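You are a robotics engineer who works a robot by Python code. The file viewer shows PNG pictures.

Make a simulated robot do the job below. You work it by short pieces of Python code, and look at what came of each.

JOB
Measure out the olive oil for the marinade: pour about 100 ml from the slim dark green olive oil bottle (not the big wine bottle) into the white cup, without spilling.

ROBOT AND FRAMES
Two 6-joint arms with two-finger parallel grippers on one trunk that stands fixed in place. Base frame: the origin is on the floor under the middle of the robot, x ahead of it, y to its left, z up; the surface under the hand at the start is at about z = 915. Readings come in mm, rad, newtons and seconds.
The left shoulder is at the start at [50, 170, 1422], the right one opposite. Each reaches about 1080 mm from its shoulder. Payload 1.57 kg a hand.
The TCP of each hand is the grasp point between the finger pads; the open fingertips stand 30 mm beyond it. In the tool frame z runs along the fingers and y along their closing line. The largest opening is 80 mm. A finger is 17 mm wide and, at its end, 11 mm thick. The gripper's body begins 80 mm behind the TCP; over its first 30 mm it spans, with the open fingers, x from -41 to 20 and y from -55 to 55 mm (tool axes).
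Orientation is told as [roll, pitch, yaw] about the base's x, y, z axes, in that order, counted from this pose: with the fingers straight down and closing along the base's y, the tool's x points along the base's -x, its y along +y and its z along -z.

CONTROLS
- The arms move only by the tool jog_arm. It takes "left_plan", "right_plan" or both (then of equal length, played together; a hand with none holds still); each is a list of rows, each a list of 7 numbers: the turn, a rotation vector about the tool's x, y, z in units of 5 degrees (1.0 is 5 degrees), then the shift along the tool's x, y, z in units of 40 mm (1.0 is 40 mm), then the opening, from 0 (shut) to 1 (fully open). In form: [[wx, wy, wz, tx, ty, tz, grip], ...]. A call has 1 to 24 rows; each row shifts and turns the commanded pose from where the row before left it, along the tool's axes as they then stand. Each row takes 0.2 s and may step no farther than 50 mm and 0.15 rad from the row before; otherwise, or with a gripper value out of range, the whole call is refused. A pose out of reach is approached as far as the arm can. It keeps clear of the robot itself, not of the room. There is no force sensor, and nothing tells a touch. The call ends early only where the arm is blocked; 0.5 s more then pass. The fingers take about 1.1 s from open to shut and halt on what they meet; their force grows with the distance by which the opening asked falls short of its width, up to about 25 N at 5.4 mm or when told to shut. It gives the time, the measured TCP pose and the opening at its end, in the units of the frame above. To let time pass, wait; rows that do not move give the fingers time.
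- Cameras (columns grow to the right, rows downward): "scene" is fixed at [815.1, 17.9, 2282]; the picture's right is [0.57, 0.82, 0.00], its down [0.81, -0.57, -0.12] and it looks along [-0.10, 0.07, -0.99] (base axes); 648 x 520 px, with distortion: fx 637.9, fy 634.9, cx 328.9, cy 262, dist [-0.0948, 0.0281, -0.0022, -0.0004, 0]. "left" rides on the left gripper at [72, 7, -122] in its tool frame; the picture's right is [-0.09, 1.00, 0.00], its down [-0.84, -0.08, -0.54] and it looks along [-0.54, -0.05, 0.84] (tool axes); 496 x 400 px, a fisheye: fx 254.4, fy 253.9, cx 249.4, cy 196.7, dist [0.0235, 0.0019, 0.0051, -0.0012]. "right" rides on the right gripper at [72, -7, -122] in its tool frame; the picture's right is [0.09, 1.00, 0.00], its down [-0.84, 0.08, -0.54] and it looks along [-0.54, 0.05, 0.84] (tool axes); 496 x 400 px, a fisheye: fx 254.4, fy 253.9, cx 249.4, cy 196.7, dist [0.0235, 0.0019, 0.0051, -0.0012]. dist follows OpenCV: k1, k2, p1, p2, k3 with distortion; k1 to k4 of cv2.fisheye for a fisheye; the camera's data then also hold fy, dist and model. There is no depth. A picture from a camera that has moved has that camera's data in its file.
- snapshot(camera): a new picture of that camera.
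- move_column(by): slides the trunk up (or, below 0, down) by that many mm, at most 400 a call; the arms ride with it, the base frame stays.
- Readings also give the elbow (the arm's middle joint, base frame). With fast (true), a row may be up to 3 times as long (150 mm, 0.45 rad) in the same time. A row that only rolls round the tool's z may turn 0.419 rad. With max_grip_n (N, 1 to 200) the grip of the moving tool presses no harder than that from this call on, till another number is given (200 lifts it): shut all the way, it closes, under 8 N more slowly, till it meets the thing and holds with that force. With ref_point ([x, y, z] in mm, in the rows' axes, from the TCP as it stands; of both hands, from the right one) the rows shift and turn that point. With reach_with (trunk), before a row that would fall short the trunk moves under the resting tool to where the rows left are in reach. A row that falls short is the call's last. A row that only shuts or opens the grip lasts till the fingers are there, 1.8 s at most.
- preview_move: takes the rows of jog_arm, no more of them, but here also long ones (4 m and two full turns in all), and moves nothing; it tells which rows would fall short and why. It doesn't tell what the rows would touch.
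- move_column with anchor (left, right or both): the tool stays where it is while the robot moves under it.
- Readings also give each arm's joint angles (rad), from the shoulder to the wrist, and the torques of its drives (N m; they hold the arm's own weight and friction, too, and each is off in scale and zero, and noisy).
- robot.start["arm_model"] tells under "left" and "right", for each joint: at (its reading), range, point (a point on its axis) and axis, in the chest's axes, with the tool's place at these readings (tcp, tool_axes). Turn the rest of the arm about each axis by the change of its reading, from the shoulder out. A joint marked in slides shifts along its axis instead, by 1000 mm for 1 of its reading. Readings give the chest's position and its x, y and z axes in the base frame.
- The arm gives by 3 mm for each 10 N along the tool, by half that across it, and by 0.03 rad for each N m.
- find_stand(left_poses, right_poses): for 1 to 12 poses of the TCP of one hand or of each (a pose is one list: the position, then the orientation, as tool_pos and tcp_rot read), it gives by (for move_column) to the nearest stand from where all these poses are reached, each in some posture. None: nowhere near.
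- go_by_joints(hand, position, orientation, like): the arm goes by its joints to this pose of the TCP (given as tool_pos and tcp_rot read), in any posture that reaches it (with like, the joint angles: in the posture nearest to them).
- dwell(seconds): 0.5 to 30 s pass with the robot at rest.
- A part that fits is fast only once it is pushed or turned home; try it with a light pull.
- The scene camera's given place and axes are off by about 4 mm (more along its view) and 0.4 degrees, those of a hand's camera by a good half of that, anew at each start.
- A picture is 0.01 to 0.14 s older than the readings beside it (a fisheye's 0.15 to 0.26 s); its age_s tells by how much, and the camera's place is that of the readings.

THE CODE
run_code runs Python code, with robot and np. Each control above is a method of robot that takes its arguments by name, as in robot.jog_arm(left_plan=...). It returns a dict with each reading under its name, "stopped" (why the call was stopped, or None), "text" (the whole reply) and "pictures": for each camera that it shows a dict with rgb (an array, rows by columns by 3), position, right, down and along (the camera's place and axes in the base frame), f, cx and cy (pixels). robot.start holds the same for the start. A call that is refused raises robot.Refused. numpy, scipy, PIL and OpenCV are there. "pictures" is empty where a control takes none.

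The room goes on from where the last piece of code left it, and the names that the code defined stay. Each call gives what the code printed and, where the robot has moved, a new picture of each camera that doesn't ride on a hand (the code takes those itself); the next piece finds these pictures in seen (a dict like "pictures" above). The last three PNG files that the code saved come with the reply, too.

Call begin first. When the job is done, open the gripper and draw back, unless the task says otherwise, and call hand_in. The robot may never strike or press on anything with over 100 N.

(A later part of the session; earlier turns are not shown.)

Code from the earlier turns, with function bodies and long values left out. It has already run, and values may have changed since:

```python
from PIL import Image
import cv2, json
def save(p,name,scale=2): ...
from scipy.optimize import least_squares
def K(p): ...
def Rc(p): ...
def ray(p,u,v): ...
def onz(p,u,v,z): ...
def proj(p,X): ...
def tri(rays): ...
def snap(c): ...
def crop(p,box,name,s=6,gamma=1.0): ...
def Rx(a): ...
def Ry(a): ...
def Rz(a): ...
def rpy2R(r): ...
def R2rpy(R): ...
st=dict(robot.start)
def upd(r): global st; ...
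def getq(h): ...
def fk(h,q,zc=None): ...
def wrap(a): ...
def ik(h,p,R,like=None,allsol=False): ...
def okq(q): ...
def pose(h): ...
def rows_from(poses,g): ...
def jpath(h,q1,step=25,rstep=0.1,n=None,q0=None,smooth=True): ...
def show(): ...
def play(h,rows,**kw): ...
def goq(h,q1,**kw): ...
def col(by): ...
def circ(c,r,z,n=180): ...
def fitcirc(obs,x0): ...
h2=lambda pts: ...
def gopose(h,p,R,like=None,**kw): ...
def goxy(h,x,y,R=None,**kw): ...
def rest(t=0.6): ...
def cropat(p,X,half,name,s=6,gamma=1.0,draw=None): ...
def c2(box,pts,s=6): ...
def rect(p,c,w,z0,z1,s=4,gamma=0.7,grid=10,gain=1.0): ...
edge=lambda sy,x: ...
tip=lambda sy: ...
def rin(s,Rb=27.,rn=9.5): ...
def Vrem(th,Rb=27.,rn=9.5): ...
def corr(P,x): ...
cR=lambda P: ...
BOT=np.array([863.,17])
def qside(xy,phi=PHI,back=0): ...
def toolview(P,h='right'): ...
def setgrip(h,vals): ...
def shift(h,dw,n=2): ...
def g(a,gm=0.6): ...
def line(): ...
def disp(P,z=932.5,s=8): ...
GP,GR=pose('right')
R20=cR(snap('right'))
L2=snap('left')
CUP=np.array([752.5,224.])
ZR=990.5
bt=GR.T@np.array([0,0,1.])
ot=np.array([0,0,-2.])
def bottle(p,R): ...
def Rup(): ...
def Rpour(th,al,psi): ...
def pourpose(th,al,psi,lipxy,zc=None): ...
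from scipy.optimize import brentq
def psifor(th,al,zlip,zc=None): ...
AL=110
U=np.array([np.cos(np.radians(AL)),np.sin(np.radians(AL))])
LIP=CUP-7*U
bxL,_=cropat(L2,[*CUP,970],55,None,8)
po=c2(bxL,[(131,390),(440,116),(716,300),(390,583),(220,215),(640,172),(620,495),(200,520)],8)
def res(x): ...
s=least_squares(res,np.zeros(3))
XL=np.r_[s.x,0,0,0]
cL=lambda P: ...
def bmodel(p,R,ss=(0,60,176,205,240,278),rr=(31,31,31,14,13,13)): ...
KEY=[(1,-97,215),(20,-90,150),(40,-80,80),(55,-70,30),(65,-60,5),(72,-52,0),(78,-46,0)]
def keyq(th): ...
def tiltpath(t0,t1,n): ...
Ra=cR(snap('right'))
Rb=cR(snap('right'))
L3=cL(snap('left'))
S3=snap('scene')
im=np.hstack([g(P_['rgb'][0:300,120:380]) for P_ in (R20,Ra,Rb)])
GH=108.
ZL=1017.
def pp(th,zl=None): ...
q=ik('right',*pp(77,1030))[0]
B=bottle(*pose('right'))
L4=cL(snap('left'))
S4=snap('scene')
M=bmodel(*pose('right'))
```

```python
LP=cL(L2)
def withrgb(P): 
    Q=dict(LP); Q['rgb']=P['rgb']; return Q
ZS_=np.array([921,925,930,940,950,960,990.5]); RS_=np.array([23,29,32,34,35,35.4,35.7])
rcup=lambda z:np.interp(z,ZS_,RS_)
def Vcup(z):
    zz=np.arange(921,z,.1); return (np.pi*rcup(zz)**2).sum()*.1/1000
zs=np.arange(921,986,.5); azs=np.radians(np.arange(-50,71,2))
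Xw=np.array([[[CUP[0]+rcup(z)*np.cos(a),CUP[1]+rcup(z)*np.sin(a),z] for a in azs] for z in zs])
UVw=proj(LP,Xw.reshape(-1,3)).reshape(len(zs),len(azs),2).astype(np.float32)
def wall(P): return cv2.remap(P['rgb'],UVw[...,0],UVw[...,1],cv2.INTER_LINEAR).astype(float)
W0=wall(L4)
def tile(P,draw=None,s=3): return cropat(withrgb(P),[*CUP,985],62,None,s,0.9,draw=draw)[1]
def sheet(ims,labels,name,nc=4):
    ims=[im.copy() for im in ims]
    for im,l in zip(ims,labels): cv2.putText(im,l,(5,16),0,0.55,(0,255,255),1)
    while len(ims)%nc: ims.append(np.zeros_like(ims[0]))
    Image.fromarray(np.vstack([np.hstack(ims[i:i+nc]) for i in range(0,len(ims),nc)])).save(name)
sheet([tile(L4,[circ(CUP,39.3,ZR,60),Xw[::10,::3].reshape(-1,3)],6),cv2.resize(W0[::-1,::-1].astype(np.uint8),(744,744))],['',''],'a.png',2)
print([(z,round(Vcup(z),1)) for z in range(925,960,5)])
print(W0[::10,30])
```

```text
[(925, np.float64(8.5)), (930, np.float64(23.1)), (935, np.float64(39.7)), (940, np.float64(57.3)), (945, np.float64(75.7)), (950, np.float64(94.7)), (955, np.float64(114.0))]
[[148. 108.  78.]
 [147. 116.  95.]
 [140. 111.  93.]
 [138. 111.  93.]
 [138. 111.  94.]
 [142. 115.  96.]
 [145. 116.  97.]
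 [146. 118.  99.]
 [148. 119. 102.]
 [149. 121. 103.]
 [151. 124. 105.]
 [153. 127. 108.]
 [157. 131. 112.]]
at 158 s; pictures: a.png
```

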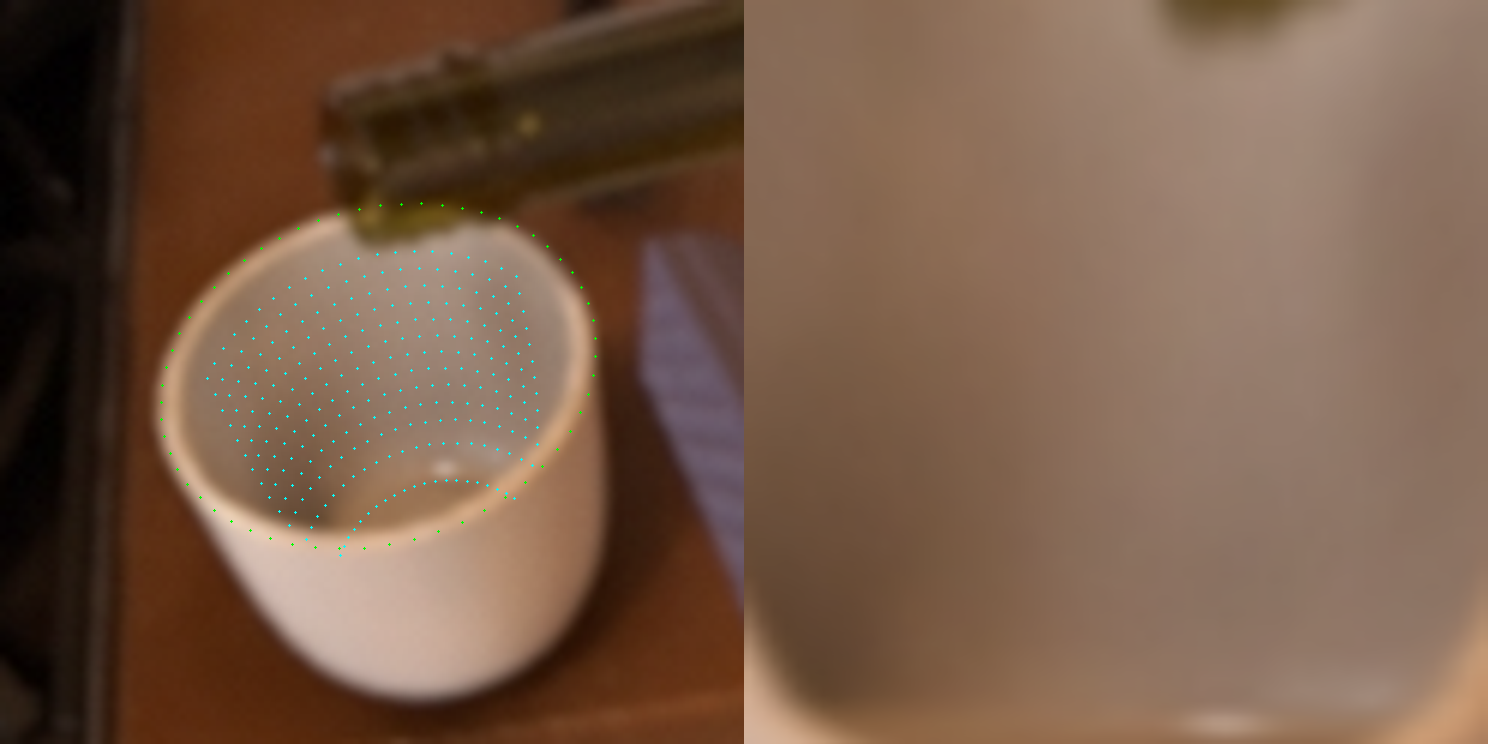

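```python
ZL=1019.
zl=lambda th:np.interp(th,[77,81,95],[1030,ZL,ZL])
cur=[77.]; ZC=st['chest position'][2]
def npose(th): return pourpose(th,AL,psifor(th,AL,zl(th),ZC),LIP,ZC)
def tilt(th,n=1):
    ts=np.linspace(cur[0],th,n+1); ok=play('right',rows_from([npose(t) for t in ts],0)); cur[0]=th; return ok
def yel(P):
    W=wall(P); return 1-(W[...,2]/W[...,0])/(W0[...,2]/W0[...,0])
frames=[]
def look():
    r=robot.snapshot(camera='left'); P=r['pictures']['left']; upd({k:v for k,v in r.items() if k in st})
    Y=yel(P); m=cv2.blur(Y[:int((962-921)*2)],(3,9)).max(); B=bottle(*pose('right'))
    frames.append((P,st['clock'],cur[0],B['th'],m)); print(st['clock'],cur[0],round(B['th'],2),B['lip'],round(m,3),st['right_joint torques'][5]); return m
def flush(name='a.png',k=12):
    F=frames[-k:]; sheet([tile(f[0]) for f in F],['t%.1f %.1f/%.1f'%f[1:4] for f in F],name)
try:
    tilt(79,4); m=look()
    while m<0.15 and cur[0]<85:
        if not tilt(cur[0]+0.5): break
        m=look()
    rest(1.0); look()
    S5=snap('scene')
finally:
    th_on=cur[0]; tilt(77,3)
rest(1); look(); flush()
cropat(S5,[770,170,1010],70,'b.png',6,0.8)
```

```text
159.4 79 79.18 [ 755.422  217.45  1021.921] 0.025 1.3
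160.4 79.5 79.68 [ 755.219  216.563 1020.94 ] 0.026 1.32
161.4 80.0 80.21 [ 754.764  218.893 1018.458] 0.034 1.26
162.2 80.5 80.39 [ 754.568  218.887 1017.931] 0.034 1.33
162.8 81.0 81.24 [ 754.556  219.277 1015.639] 0.055 1.31
163.9 81.5 81.65 [ 756.25   218.169 1016.807] 0.044 1.4
165.0 82.0 82.12 [ 755.627  218.547 1016.104] 0.039 1.4
166.1 82.5 82.6 [ 756.     216.828 1016.773] 0.035 1.43
167.3 83.0 83.03 [ 753.794  216.916 1017.581] 0.032 1.34
168.4 83.5 83.57 [ 753.032  218.457 1017.849] 0.034 1.46
169.5 84.0 84.12 [ 754.191  217.709 1017.314] 0.03 1.42
170.7 84.5 84.34 [ 755.651  216.706 1016.55 ] 0.04 1.48
172.0 85.0 84.76 [ 755.931  216.808 1016.673] 0.024 1.48
173.5 85.0 84.77 [ 755.964  217.061 1016.846] 0.02 1.41
175.6 77 77.21 [ 756.325  217.903 1026.713] 0.015 1.33
at 176 s; pictures: scene, a.png, b.png
```

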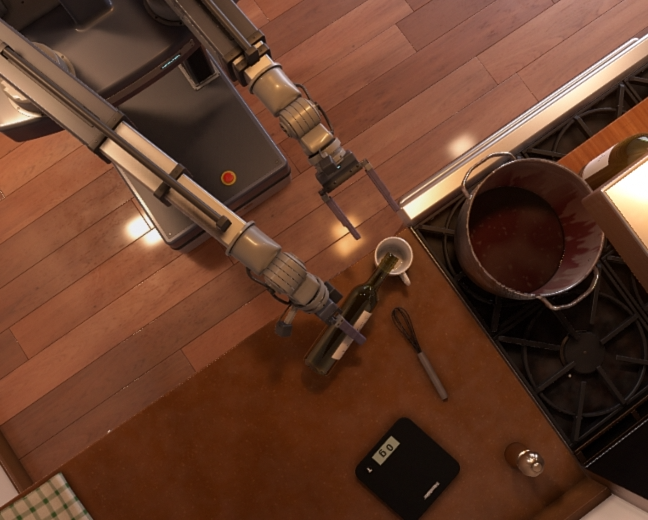

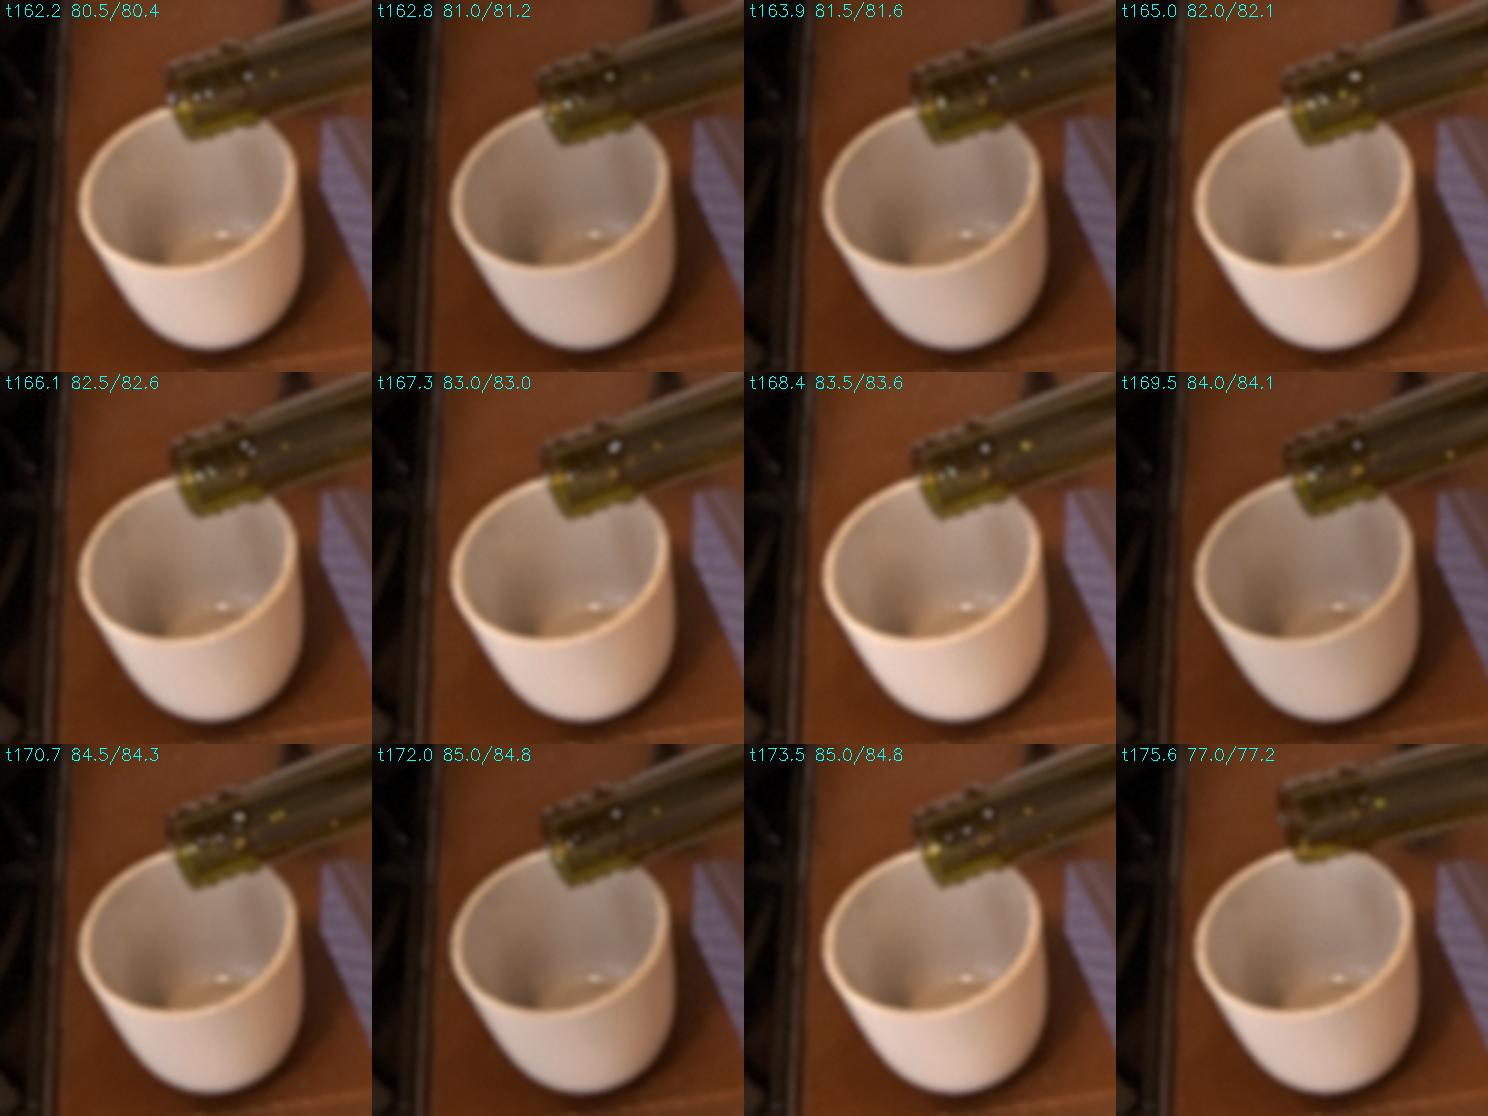

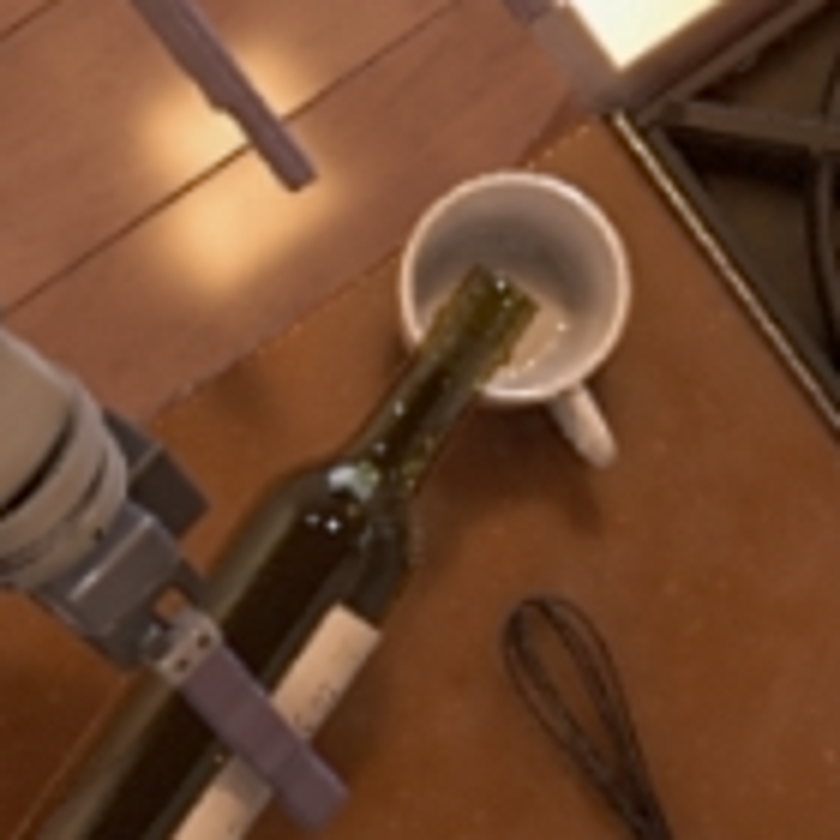

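```python
frames=[]
try:
    tilt(84,8); tilt(85,3); m=look(); Rd=cR(snap('right')); Ld=cL(snap('left'))
    while m<0.12 and cur[0]<88:
        if not tilt(cur[0]+0.5): break
        m=look()
    rest(1.0); look()
    S5=snap('scene')
finally:
    th_on=cur[0]; tilt(79,3)
rest(1); look(); flush()
cropat(S5,[770,170,1010],70,'b.png',6,0.8)
im=np.hstack([g(Rd['rgb']),g(Ld['rgb'])]); Image.fromarray(im).resize((1984,800),Image.BICUBIC).save('c.png')
```

```text
179.1 85 84.88 [ 753.887  217.192 1016.409] 0.033 1.33
180.3 85.5 85.45 [ 753.528  217.208 1015.805] 0.044 1.49
181.7 86.0 85.99 [ 755.838  216.216 1017.587] 0.037 1.45
183.0 86.5 86.65 [ 757.093  217.658 1017.729] 0.135 1.5
184.8 86.5 86.65 [ 757.093  217.658 1017.729] 0.574 1.43
188.3 79 79.49 [ 755.003  217.425 1022.01 ] 0.349 1.32
at 189 s; pictures: scene, a.png, b.png, c.png
```

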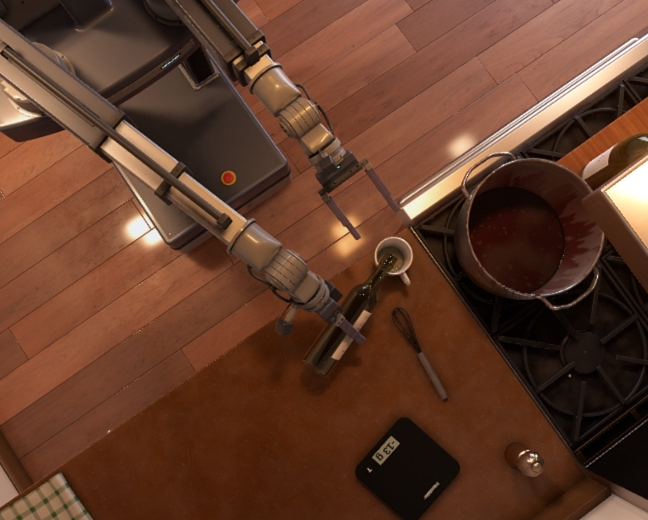

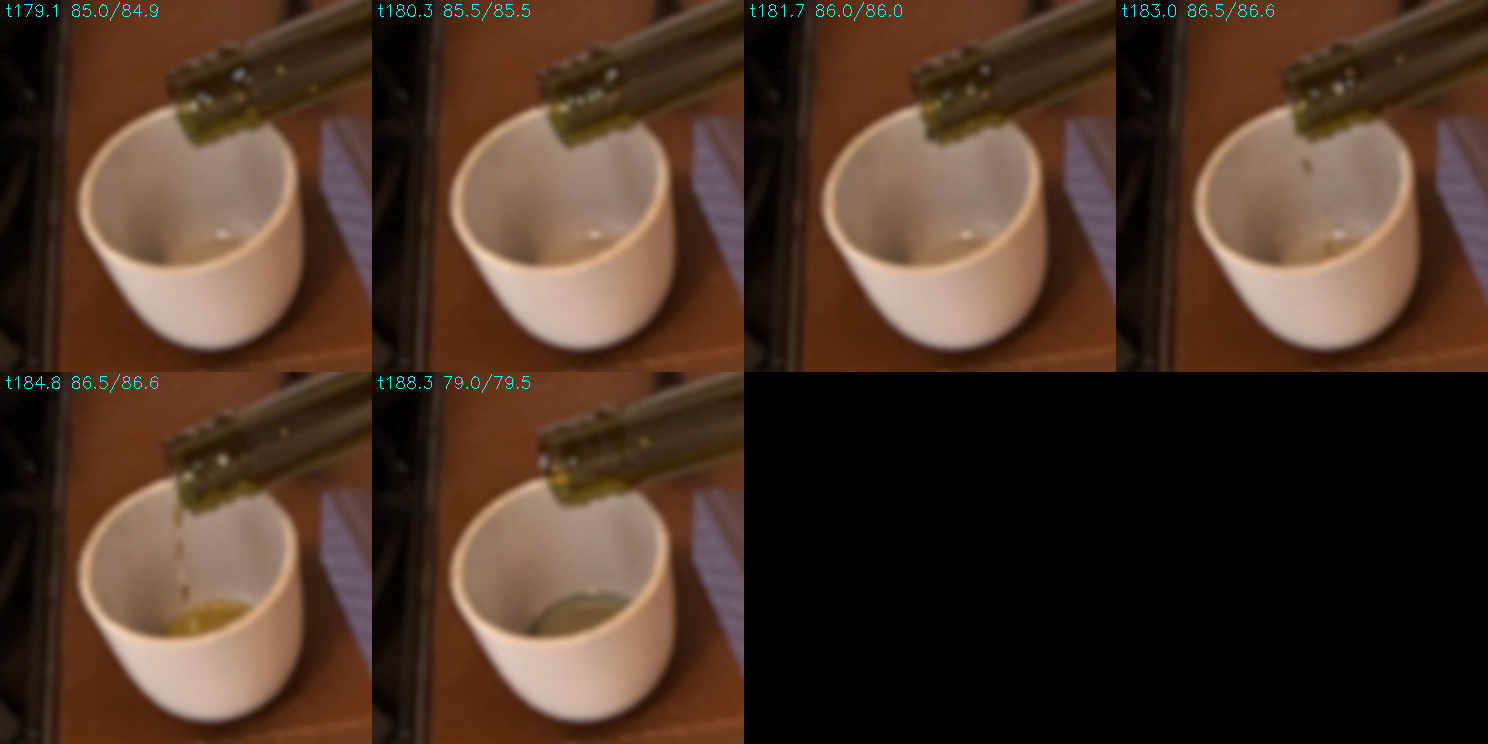

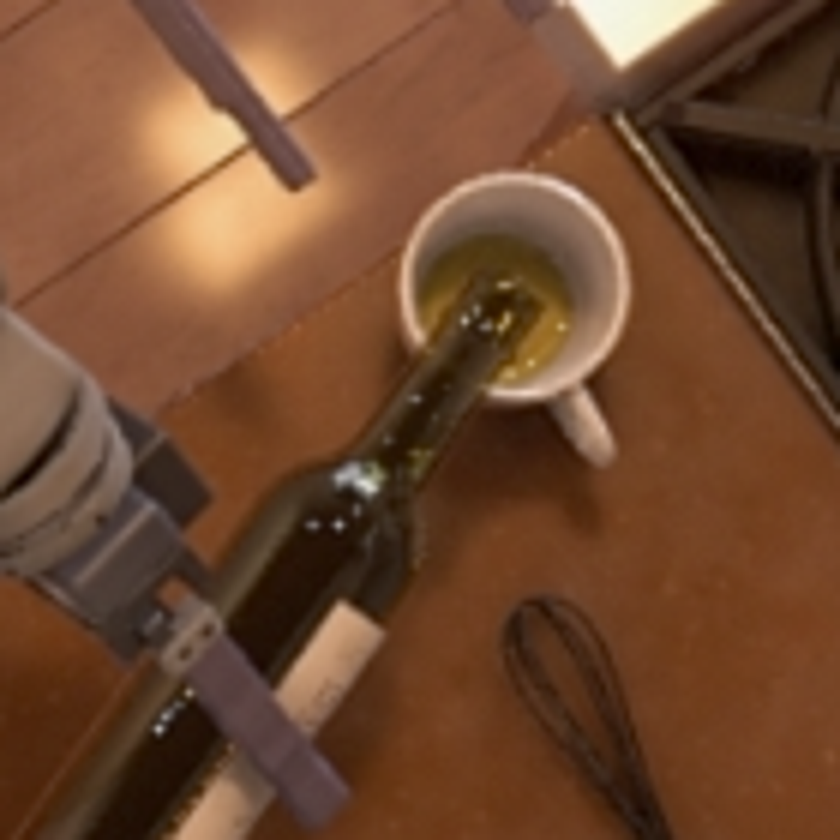

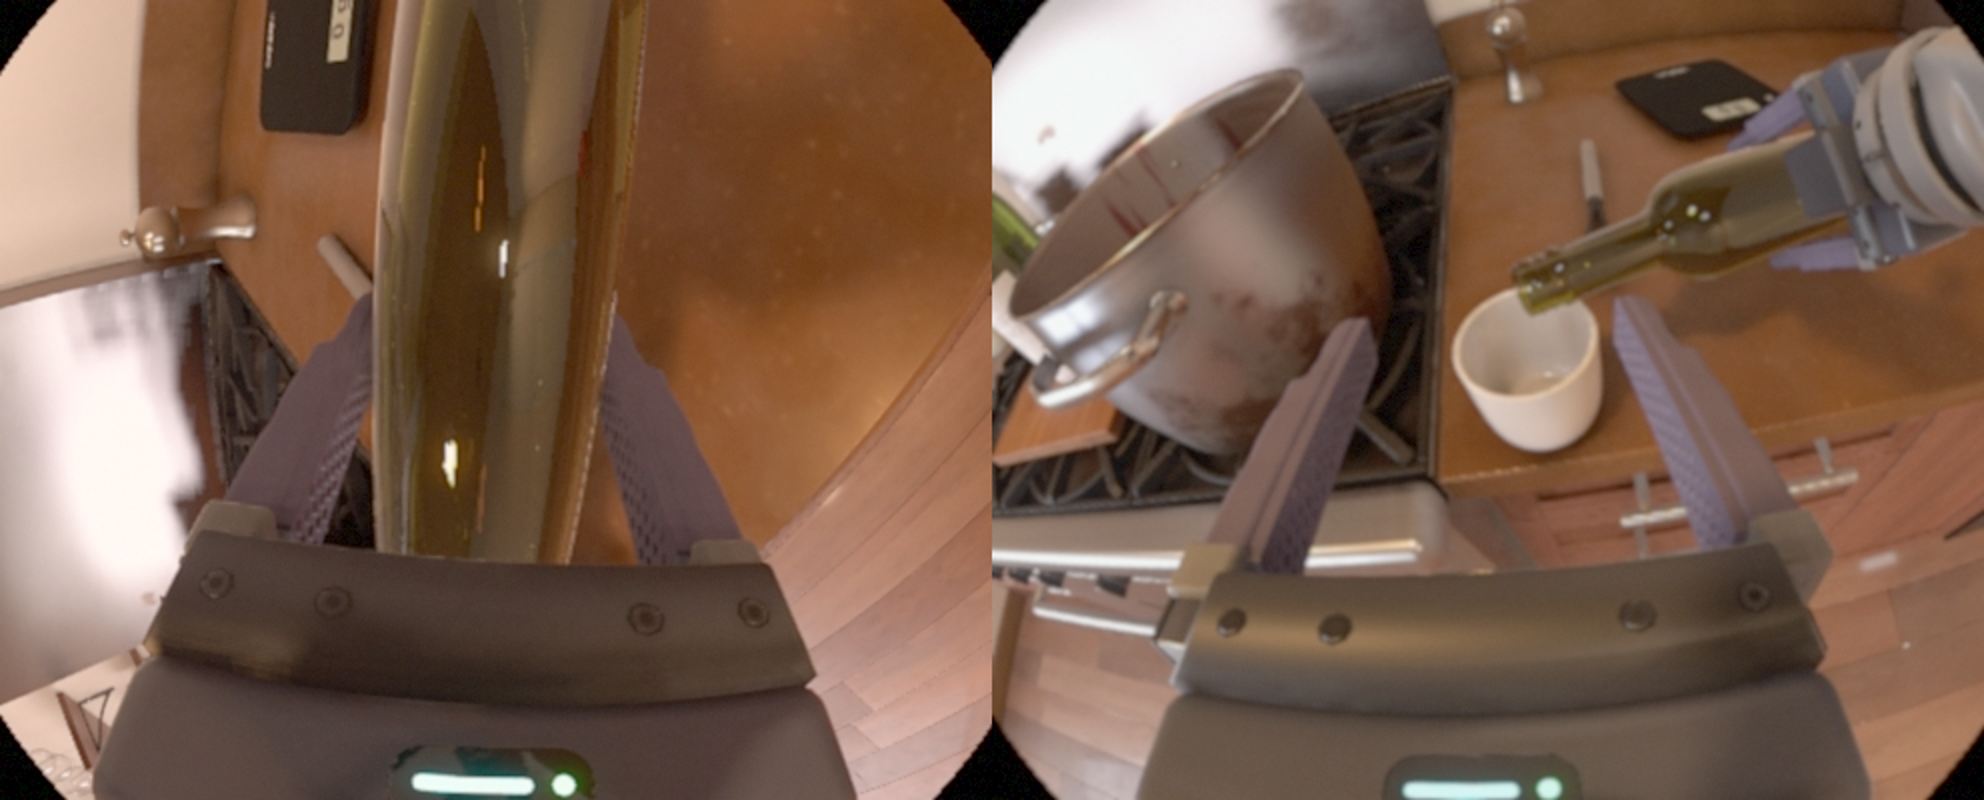

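```python
S6=snap('scene'); P=snap('left')
Image.fromarray(np.hstack([disp(S5),disp(S6)])).save('a.png')
W=wall(P); W1=wall(frames[-2][0])
sheet([cv2.resize(a[::-1,::-1].astype(np.uint8),(500,520)) for a in (W1,W)],['',''],'b.png',2)
def prof(P,a0=-30,a1=10):
    W=wall(P); m=(np.degrees(azs)>=a0)&(np.degrees(azs)<=a1)
    r=(W[:,m,2]/W0[:,m,2]).mean(1); return r
print(np.c_[zs,prof(frames[-2][0]),prof(P)][:40:2])
crop(S6,(300,220,440,400),'c.png',5,0.7)
```

```text
[[921.      0.366   0.461]
 [922.      0.4     0.432]
 [923.      0.552   0.463]
 [924.      0.789   0.491]
 [925.      0.977   0.545]
 [926.      1.022   0.626]
 [927.      1.039   0.736]
 [928.      1.04    0.834]
 [929.      1.038   0.889]
 [930.      1.029   0.903]
 [931.      1.028   0.909]
 [932.      1.03    0.913]
 [933.      1.028   0.911]
 [934.      1.026   0.914]
 [935.      1.026   0.918]
 [936.      1.027   0.923]
 [937.      1.029   0.922]
 [938.      1.027   0.921]
 [939.      1.026   0.921]
 [940.      1.024   0.923]]
at 189 s; pictures: a.png, b.png, c.png
```

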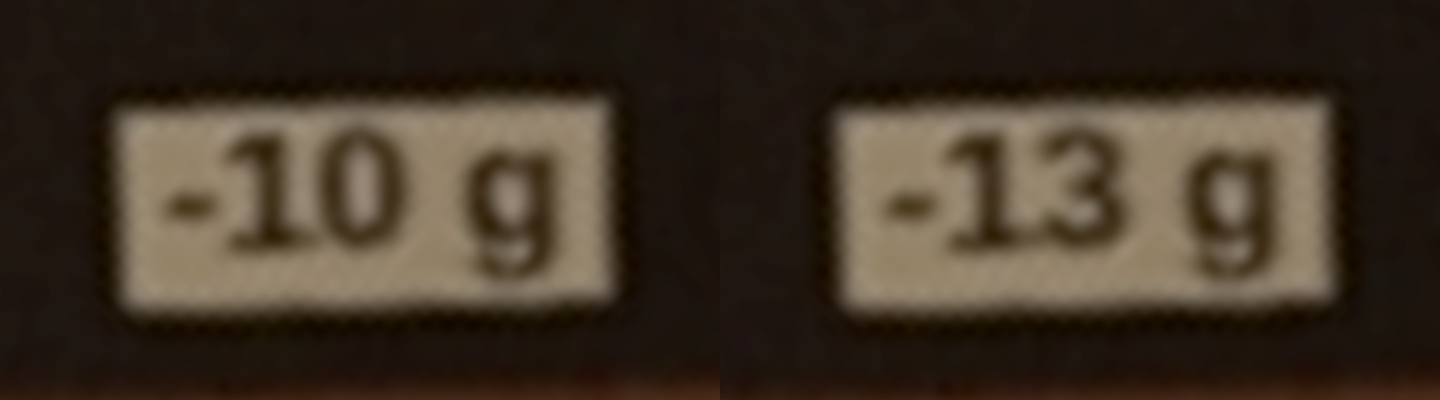

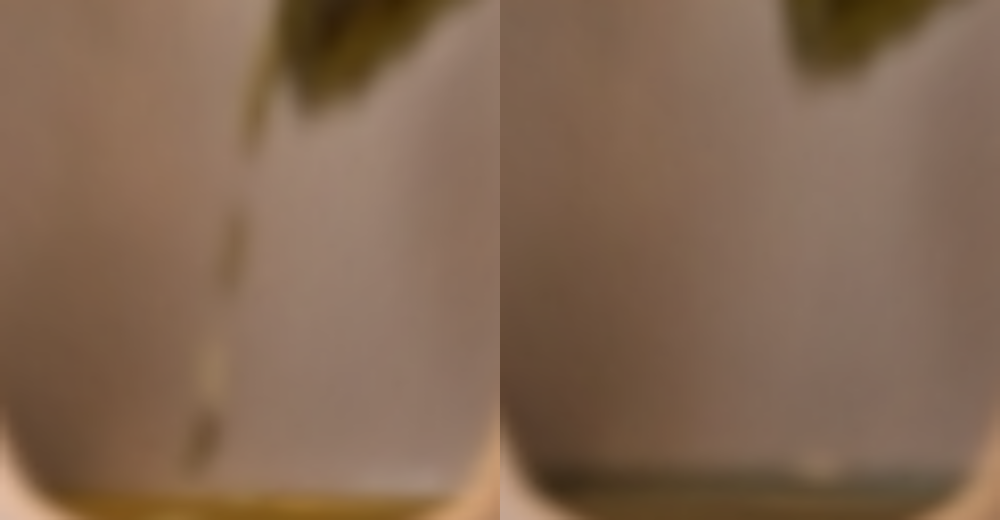

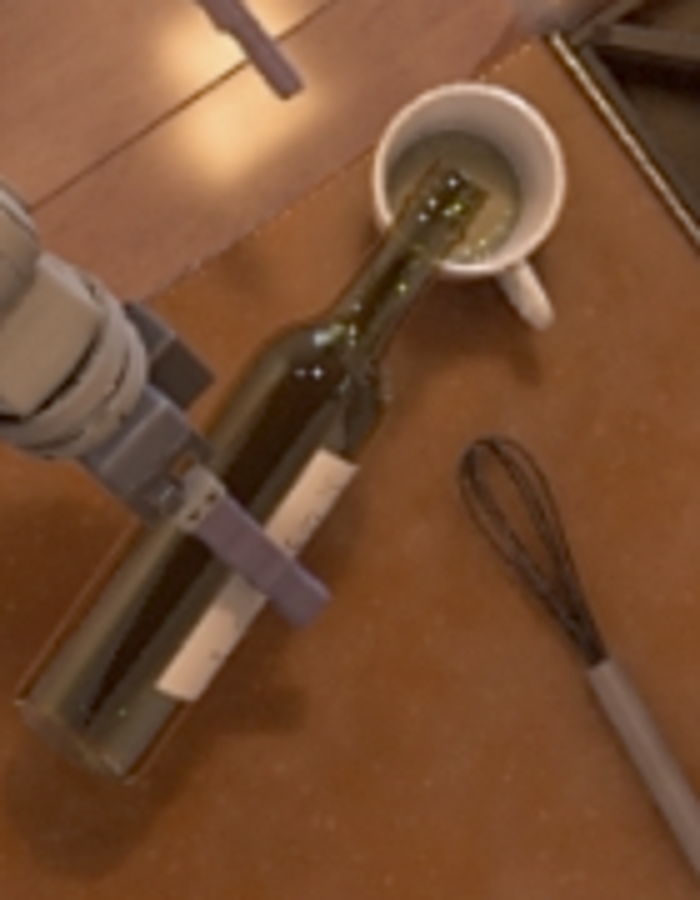

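```python
def level(P):
    r=prof(P,-34,2); ref=np.median(r[(zs>=960)&(zs<=966)]); r=r/ref
    idx=np.where((r<0.8)&(zs<962))[0]
    if len(idx)==0: return 921.
    i=idx[-1]; lo=r[max(i-6,0)]; t=(lo+1)/2
    j=np.where((r<t)&(zs<962))[0][-1]
    return zs[j]+.5*(t-r[j])/(r[j+1]-r[j])
def look():
    r=robot.snapshot(camera='left'); P=r['pictures']['left']; upd({k:v for k,v in r.items() if k in st})
    z=level(P); V=Vcup(z); B=bottle(*pose('right'))
    frames.append((P,st['clock'],cur[0],B['th'],V)); print(st['clock'],round(cur[0],2),round(B['th'],2),B['lip'],'z %.1f V %.1f'%(z,V)); return V
def pour(Vstop,lead=86.6,tmax=30,back=81):
    V=look(); t0=st['clock']
    try:
        tilt(lead+V/30-1.2,5); tilt(lead+V/30,2)
        while True:
            V=look()
            if V>=Vstop or st['clock']-t0>tmax: break
            nt=min(lead+V/30,cur[0]+0.4)
            if nt-cur[0]>0.15: 
                if not tilt(nt): break
            else: rest(0.5)
    finally:
        tilt(back,3)
    rest(1.5); return look()
frames=[]
pour(50); flush()
```

```text
188.3 79 79.49 [ 755.003  217.425 1022.01 ] z 926.5 V 12.8
191.1 87.03 87.11 [ 754.812  217.88  1016.158] z 925.0 V 8.7
192.4 87.03 87.11 [ 754.593  217.757 1016.058] z 926.6 V 13.1
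193.8 87.03 87.11 [ 754.593  217.757 1016.058] z 927.8 V 16.3
195.1 87.03 87.11 [ 754.593  217.757 1016.058] z 928.8 V 19.6
196.3 87.25 87.56 [ 755.651  216.013 1015.385] z 929.8 V 22.8
197.6 87.25 87.56 [ 755.651  216.213 1015.485] z 932.0 V 29.9
199.1 87.6 87.89 [ 755.198  215.319 1016.104] z 933.4 V 34.6
200.6 87.75 87.89 [ 755.698  215.119 1016.304] z 935.1 V 40.0
201.7 87.93 87.89 [ 755.498  215.419 1016.504] z 936.0 V 43.1
203.0 87.93 88.24 [ 756.378  218.184 1016.767] z 937.0 V 46.9
204.3 88.16 88.2 [ 756.168  216.307 1016.48 ] z 938.9 V 53.3
208.1 81 81.59 [ 755.61   216.084 1015.681] z 939.9 V 57.3
at 208 s; pictures: scene, a.png
```

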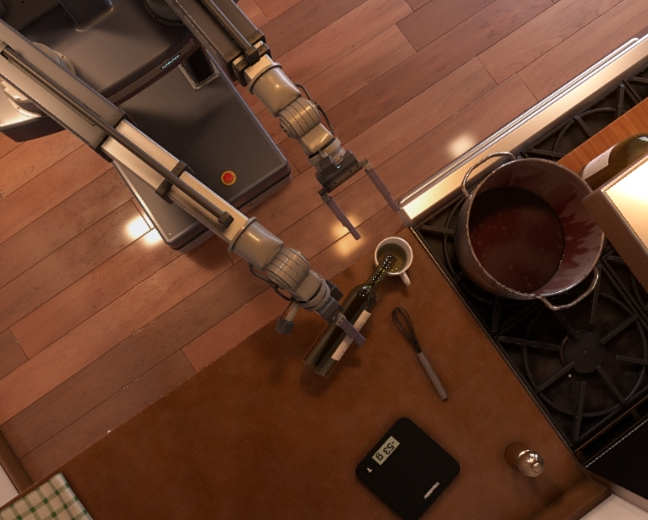

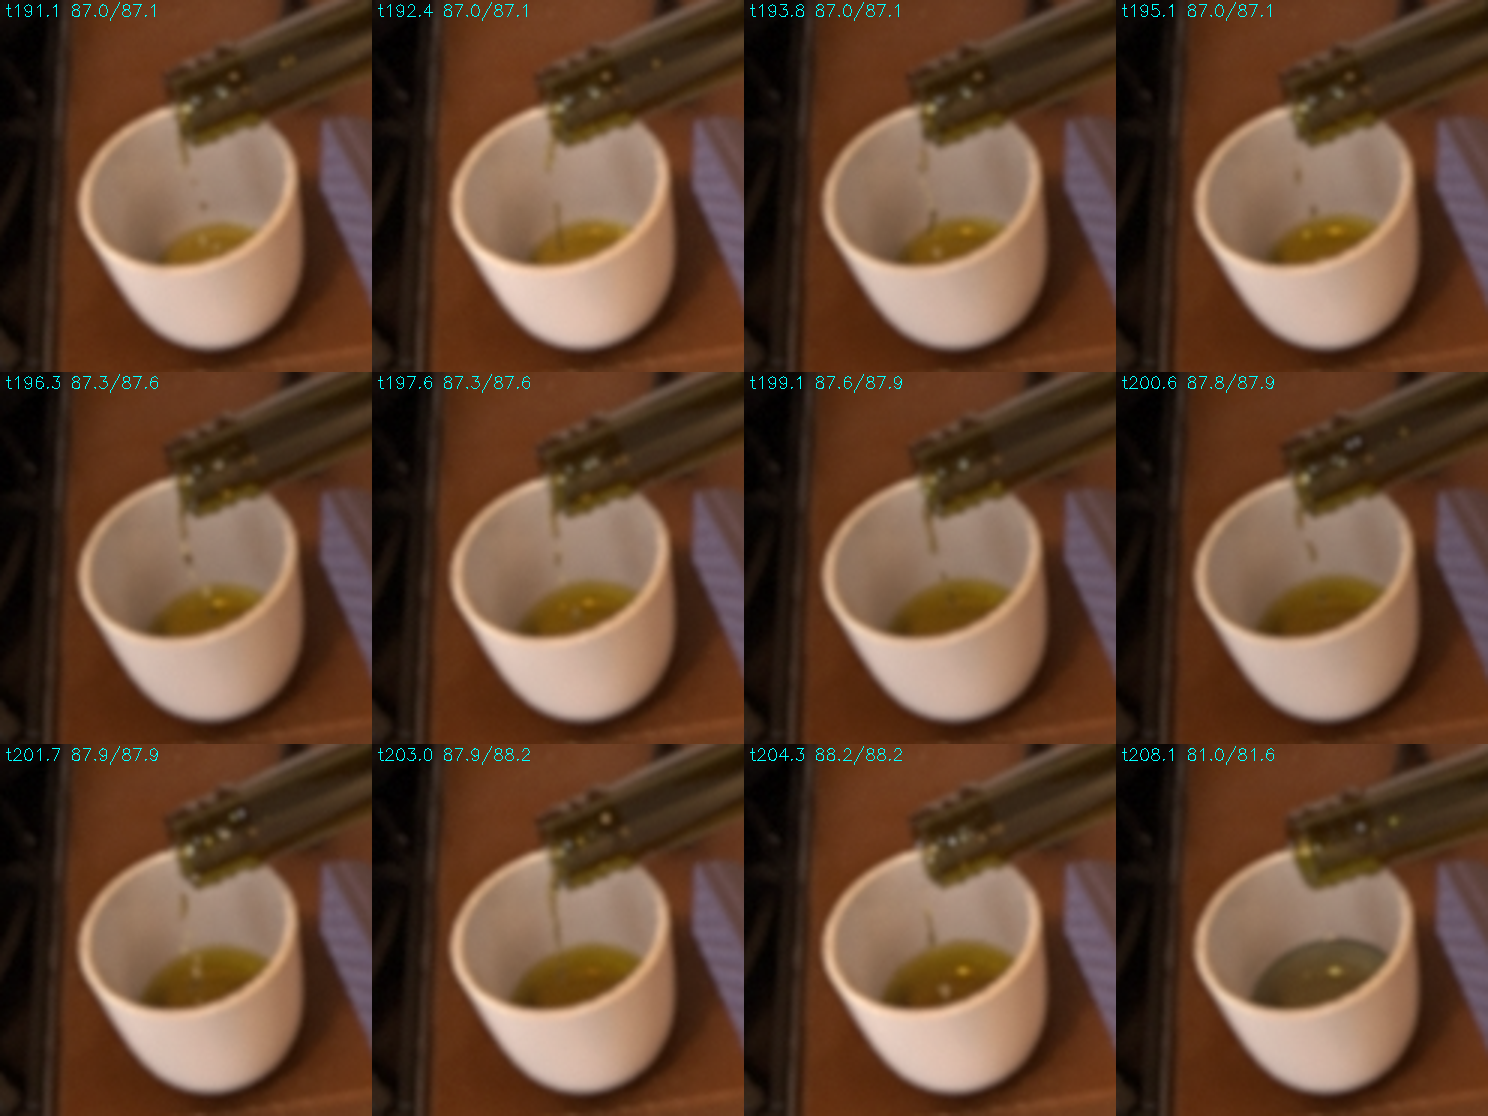

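```python
frames=[]
pour(92,back=82); flush()
S7=snap('scene'); Image.fromarray(disp(S7)).save('b.png')
```

```text
208.1 81 81.59 [ 755.61   216.084 1015.681] z 939.9 V 57.3
210.5 88.51 88.69 [ 756.308  218.163 1016.121] z 939.9 V 56.9
211.9 88.51 88.69 [ 756.508  218.263 1016.121] z 941.8 V 64.2
213.3 88.74 88.99 [ 754.464  218.117 1017.194] z 943.1 V 68.6
214.7 88.74 88.99 [ 754.564  218.017 1017.194] z 944.9 V 75.7
216.0 89.12 89.36 [ 756.25   216.694 1016.601] z 945.9 V 79.1
217.4 89.12 89.36 [ 756.25   216.794 1016.601] z 947.4 V 85.1
218.9 89.44 89.46 [ 756.277  217.077 1016.29 ] z 948.5 V 88.9
220.2 89.44 89.46 [ 756.277  217.077 1016.29 ] z 949.4 V 92.7
223.8 82 82.49 [ 754.903  216.902 1015.394] z 949.4 V 92.4
at 224 s; pictures: scene, a.png, b.png
```

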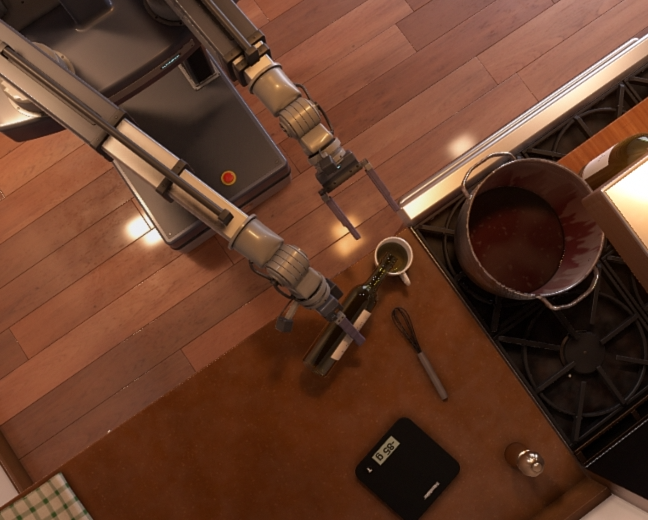

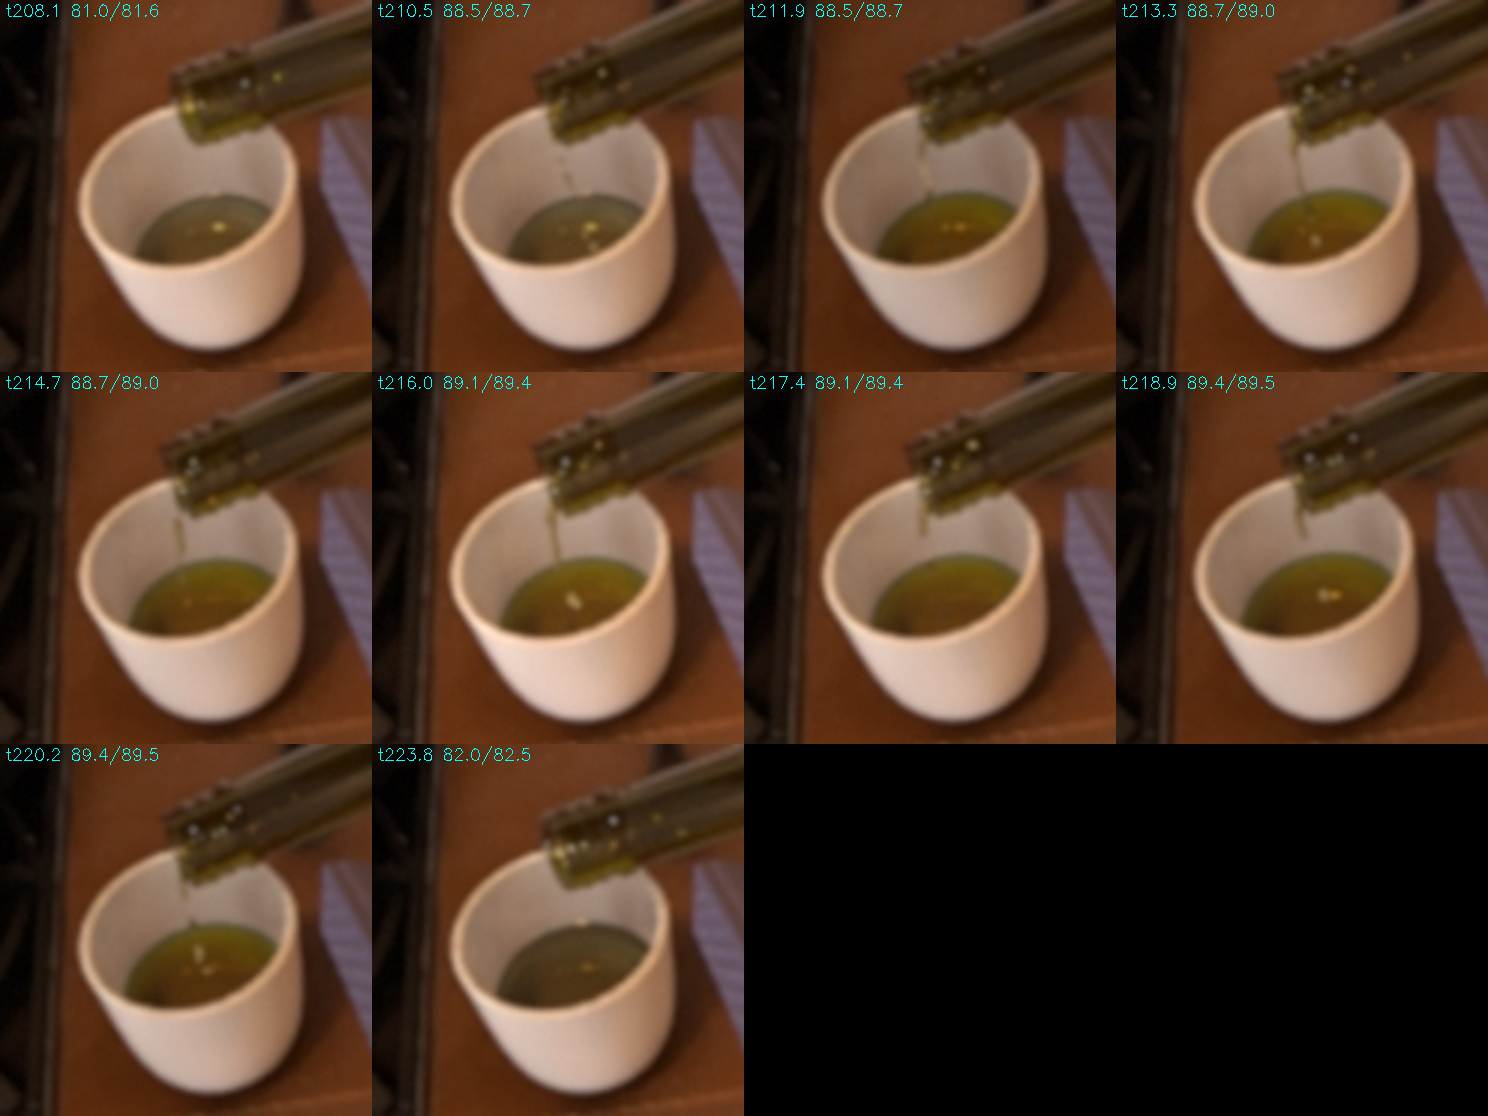

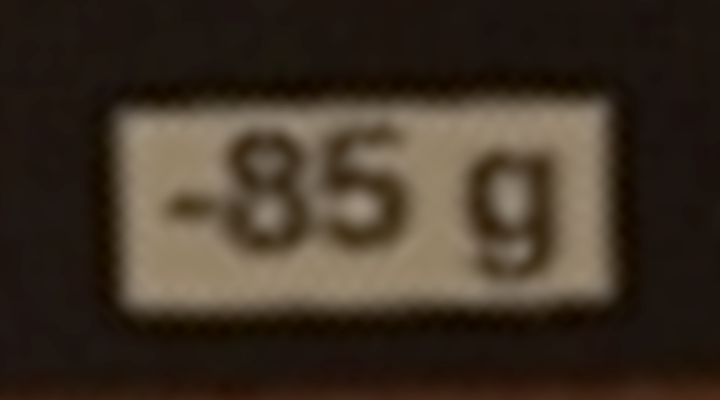

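```python
frames=[]
ts=list(np.linspace(82,88.4,6))+[89.0,89.6]+[89.6]*9+list(np.linspace(89.6,82,4)[1:])
play('right',rows_from([npose(t) for t in ts],0)); cur[0]=82
rest(2); look(); flush()
S7=snap('scene'); Image.fromarray(disp(S7)).save('b.png')
```

```text
230.5 82 82.09 [ 755.373  216.36  1016.771] z 950.8 V 98.1
at 230 s; pictures: scene, a.png, b.png
```

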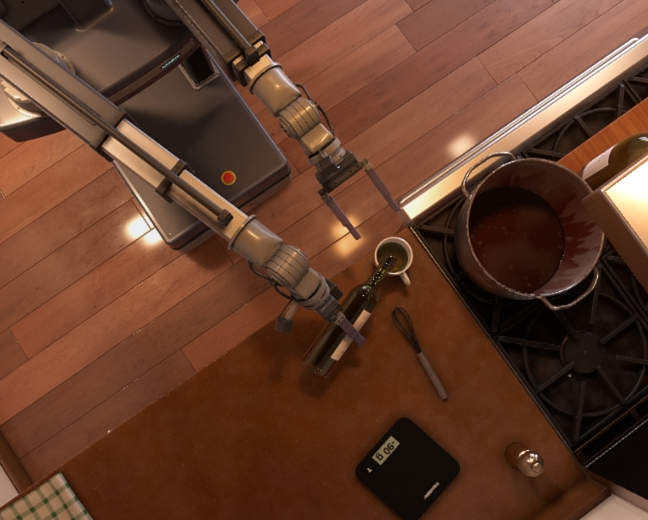

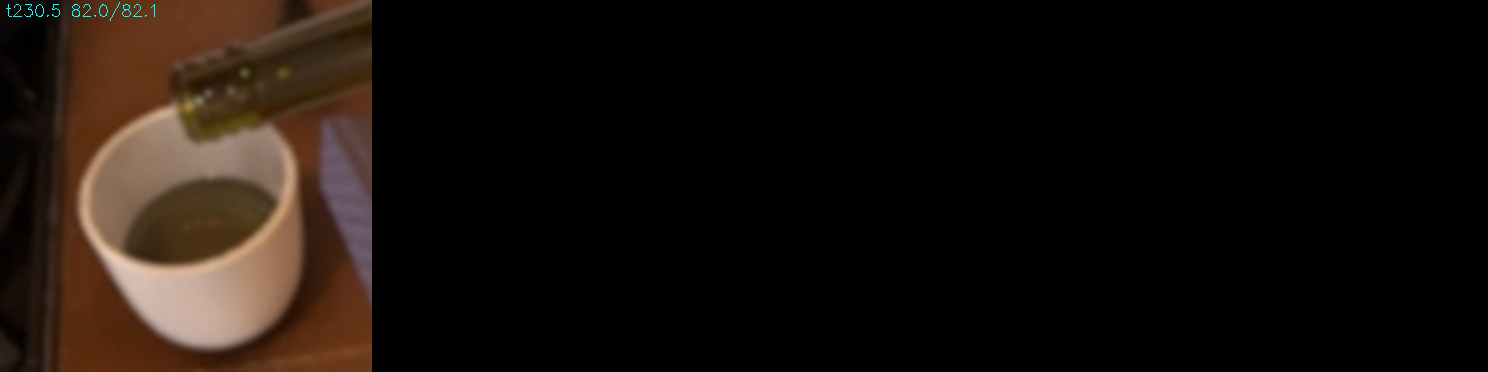

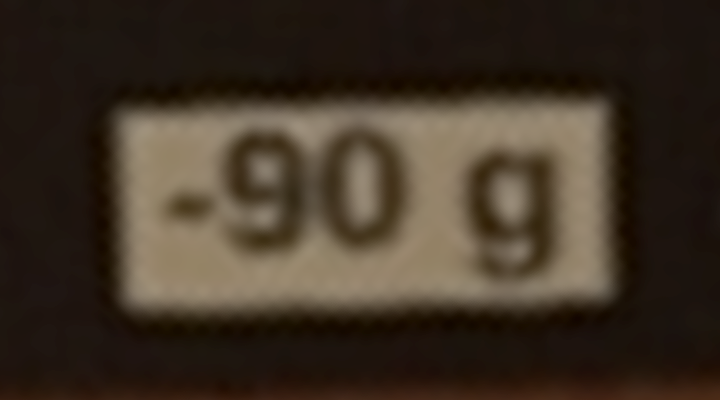

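```python
tilt(77,6); rest(2)
goq('right',keyq(72),n=10); 
play('right',rows_from(tiltpath(72,55,14),0)); rest(2); look()
play('right',rows_from(tiltpath(55,1,24),0)); 
goq('right',qside(BOT,back=-2),step=10); rest(1); show(); print(bottle(*pose('right')))
look(); Re=cR(snap('right')); P=snap('left'); save(P,'a.png')
im=np.hstack([g(P_['rgb'][0:300,120:380]) for P_ in (R20,Re)]); Image.fromarray(im).resize((1040,600),Image.BICUBIC).save('b.png')
S8=snap('scene'); crop(S8,(290,220,450,400),'c.png',5,0.7)
```

```text
241.9 77 55.18 [ 766.689  190.217 1167.277] z 950.8 V 97.7
right [ 866.2   18.  1120.4] [ 0.027 -1.359  0.204] gap 61.7 q [ -0.225 622.5     0.005  -0.209   0.   ] tau [0.01, -0.04, -0.03, -0.02, 0.02, 1.85, -0.01]
left [ 663.5  219.3 1084.7] [-0.442  1.146  2.743] gap 79.9 q [  0.08 410.5    0.    -0.38   2.95] tau [0.0, 0.08, -0.11, -0.19, 0.01, 0.89, 0.0]
chest [1.4, 0.4, 1166.9] t 249.5 stopped None
{'b': array([-0.   , -0.007,  1.   ]), 'mouth': array([ 864.224,   16.321, 1290.816]), 'base': array([ 864.343,   18.333, 1012.823]), 'lip': array([ 863.631,    6.339, 1290.743]), 'low': array([ 862.506,  -12.612, 1012.598]), 'th': np.float64(0.41541330914426666), 'az': np.float64(-93.39804126629257), 'dn': array([-0.059, -0.998, -0.007])}
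249.5 77 0.42 [ 863.631    6.339 1290.743] z 950.5 V 96.6
at 249 s; pictures: scene, a.png, b.png, c.png
```

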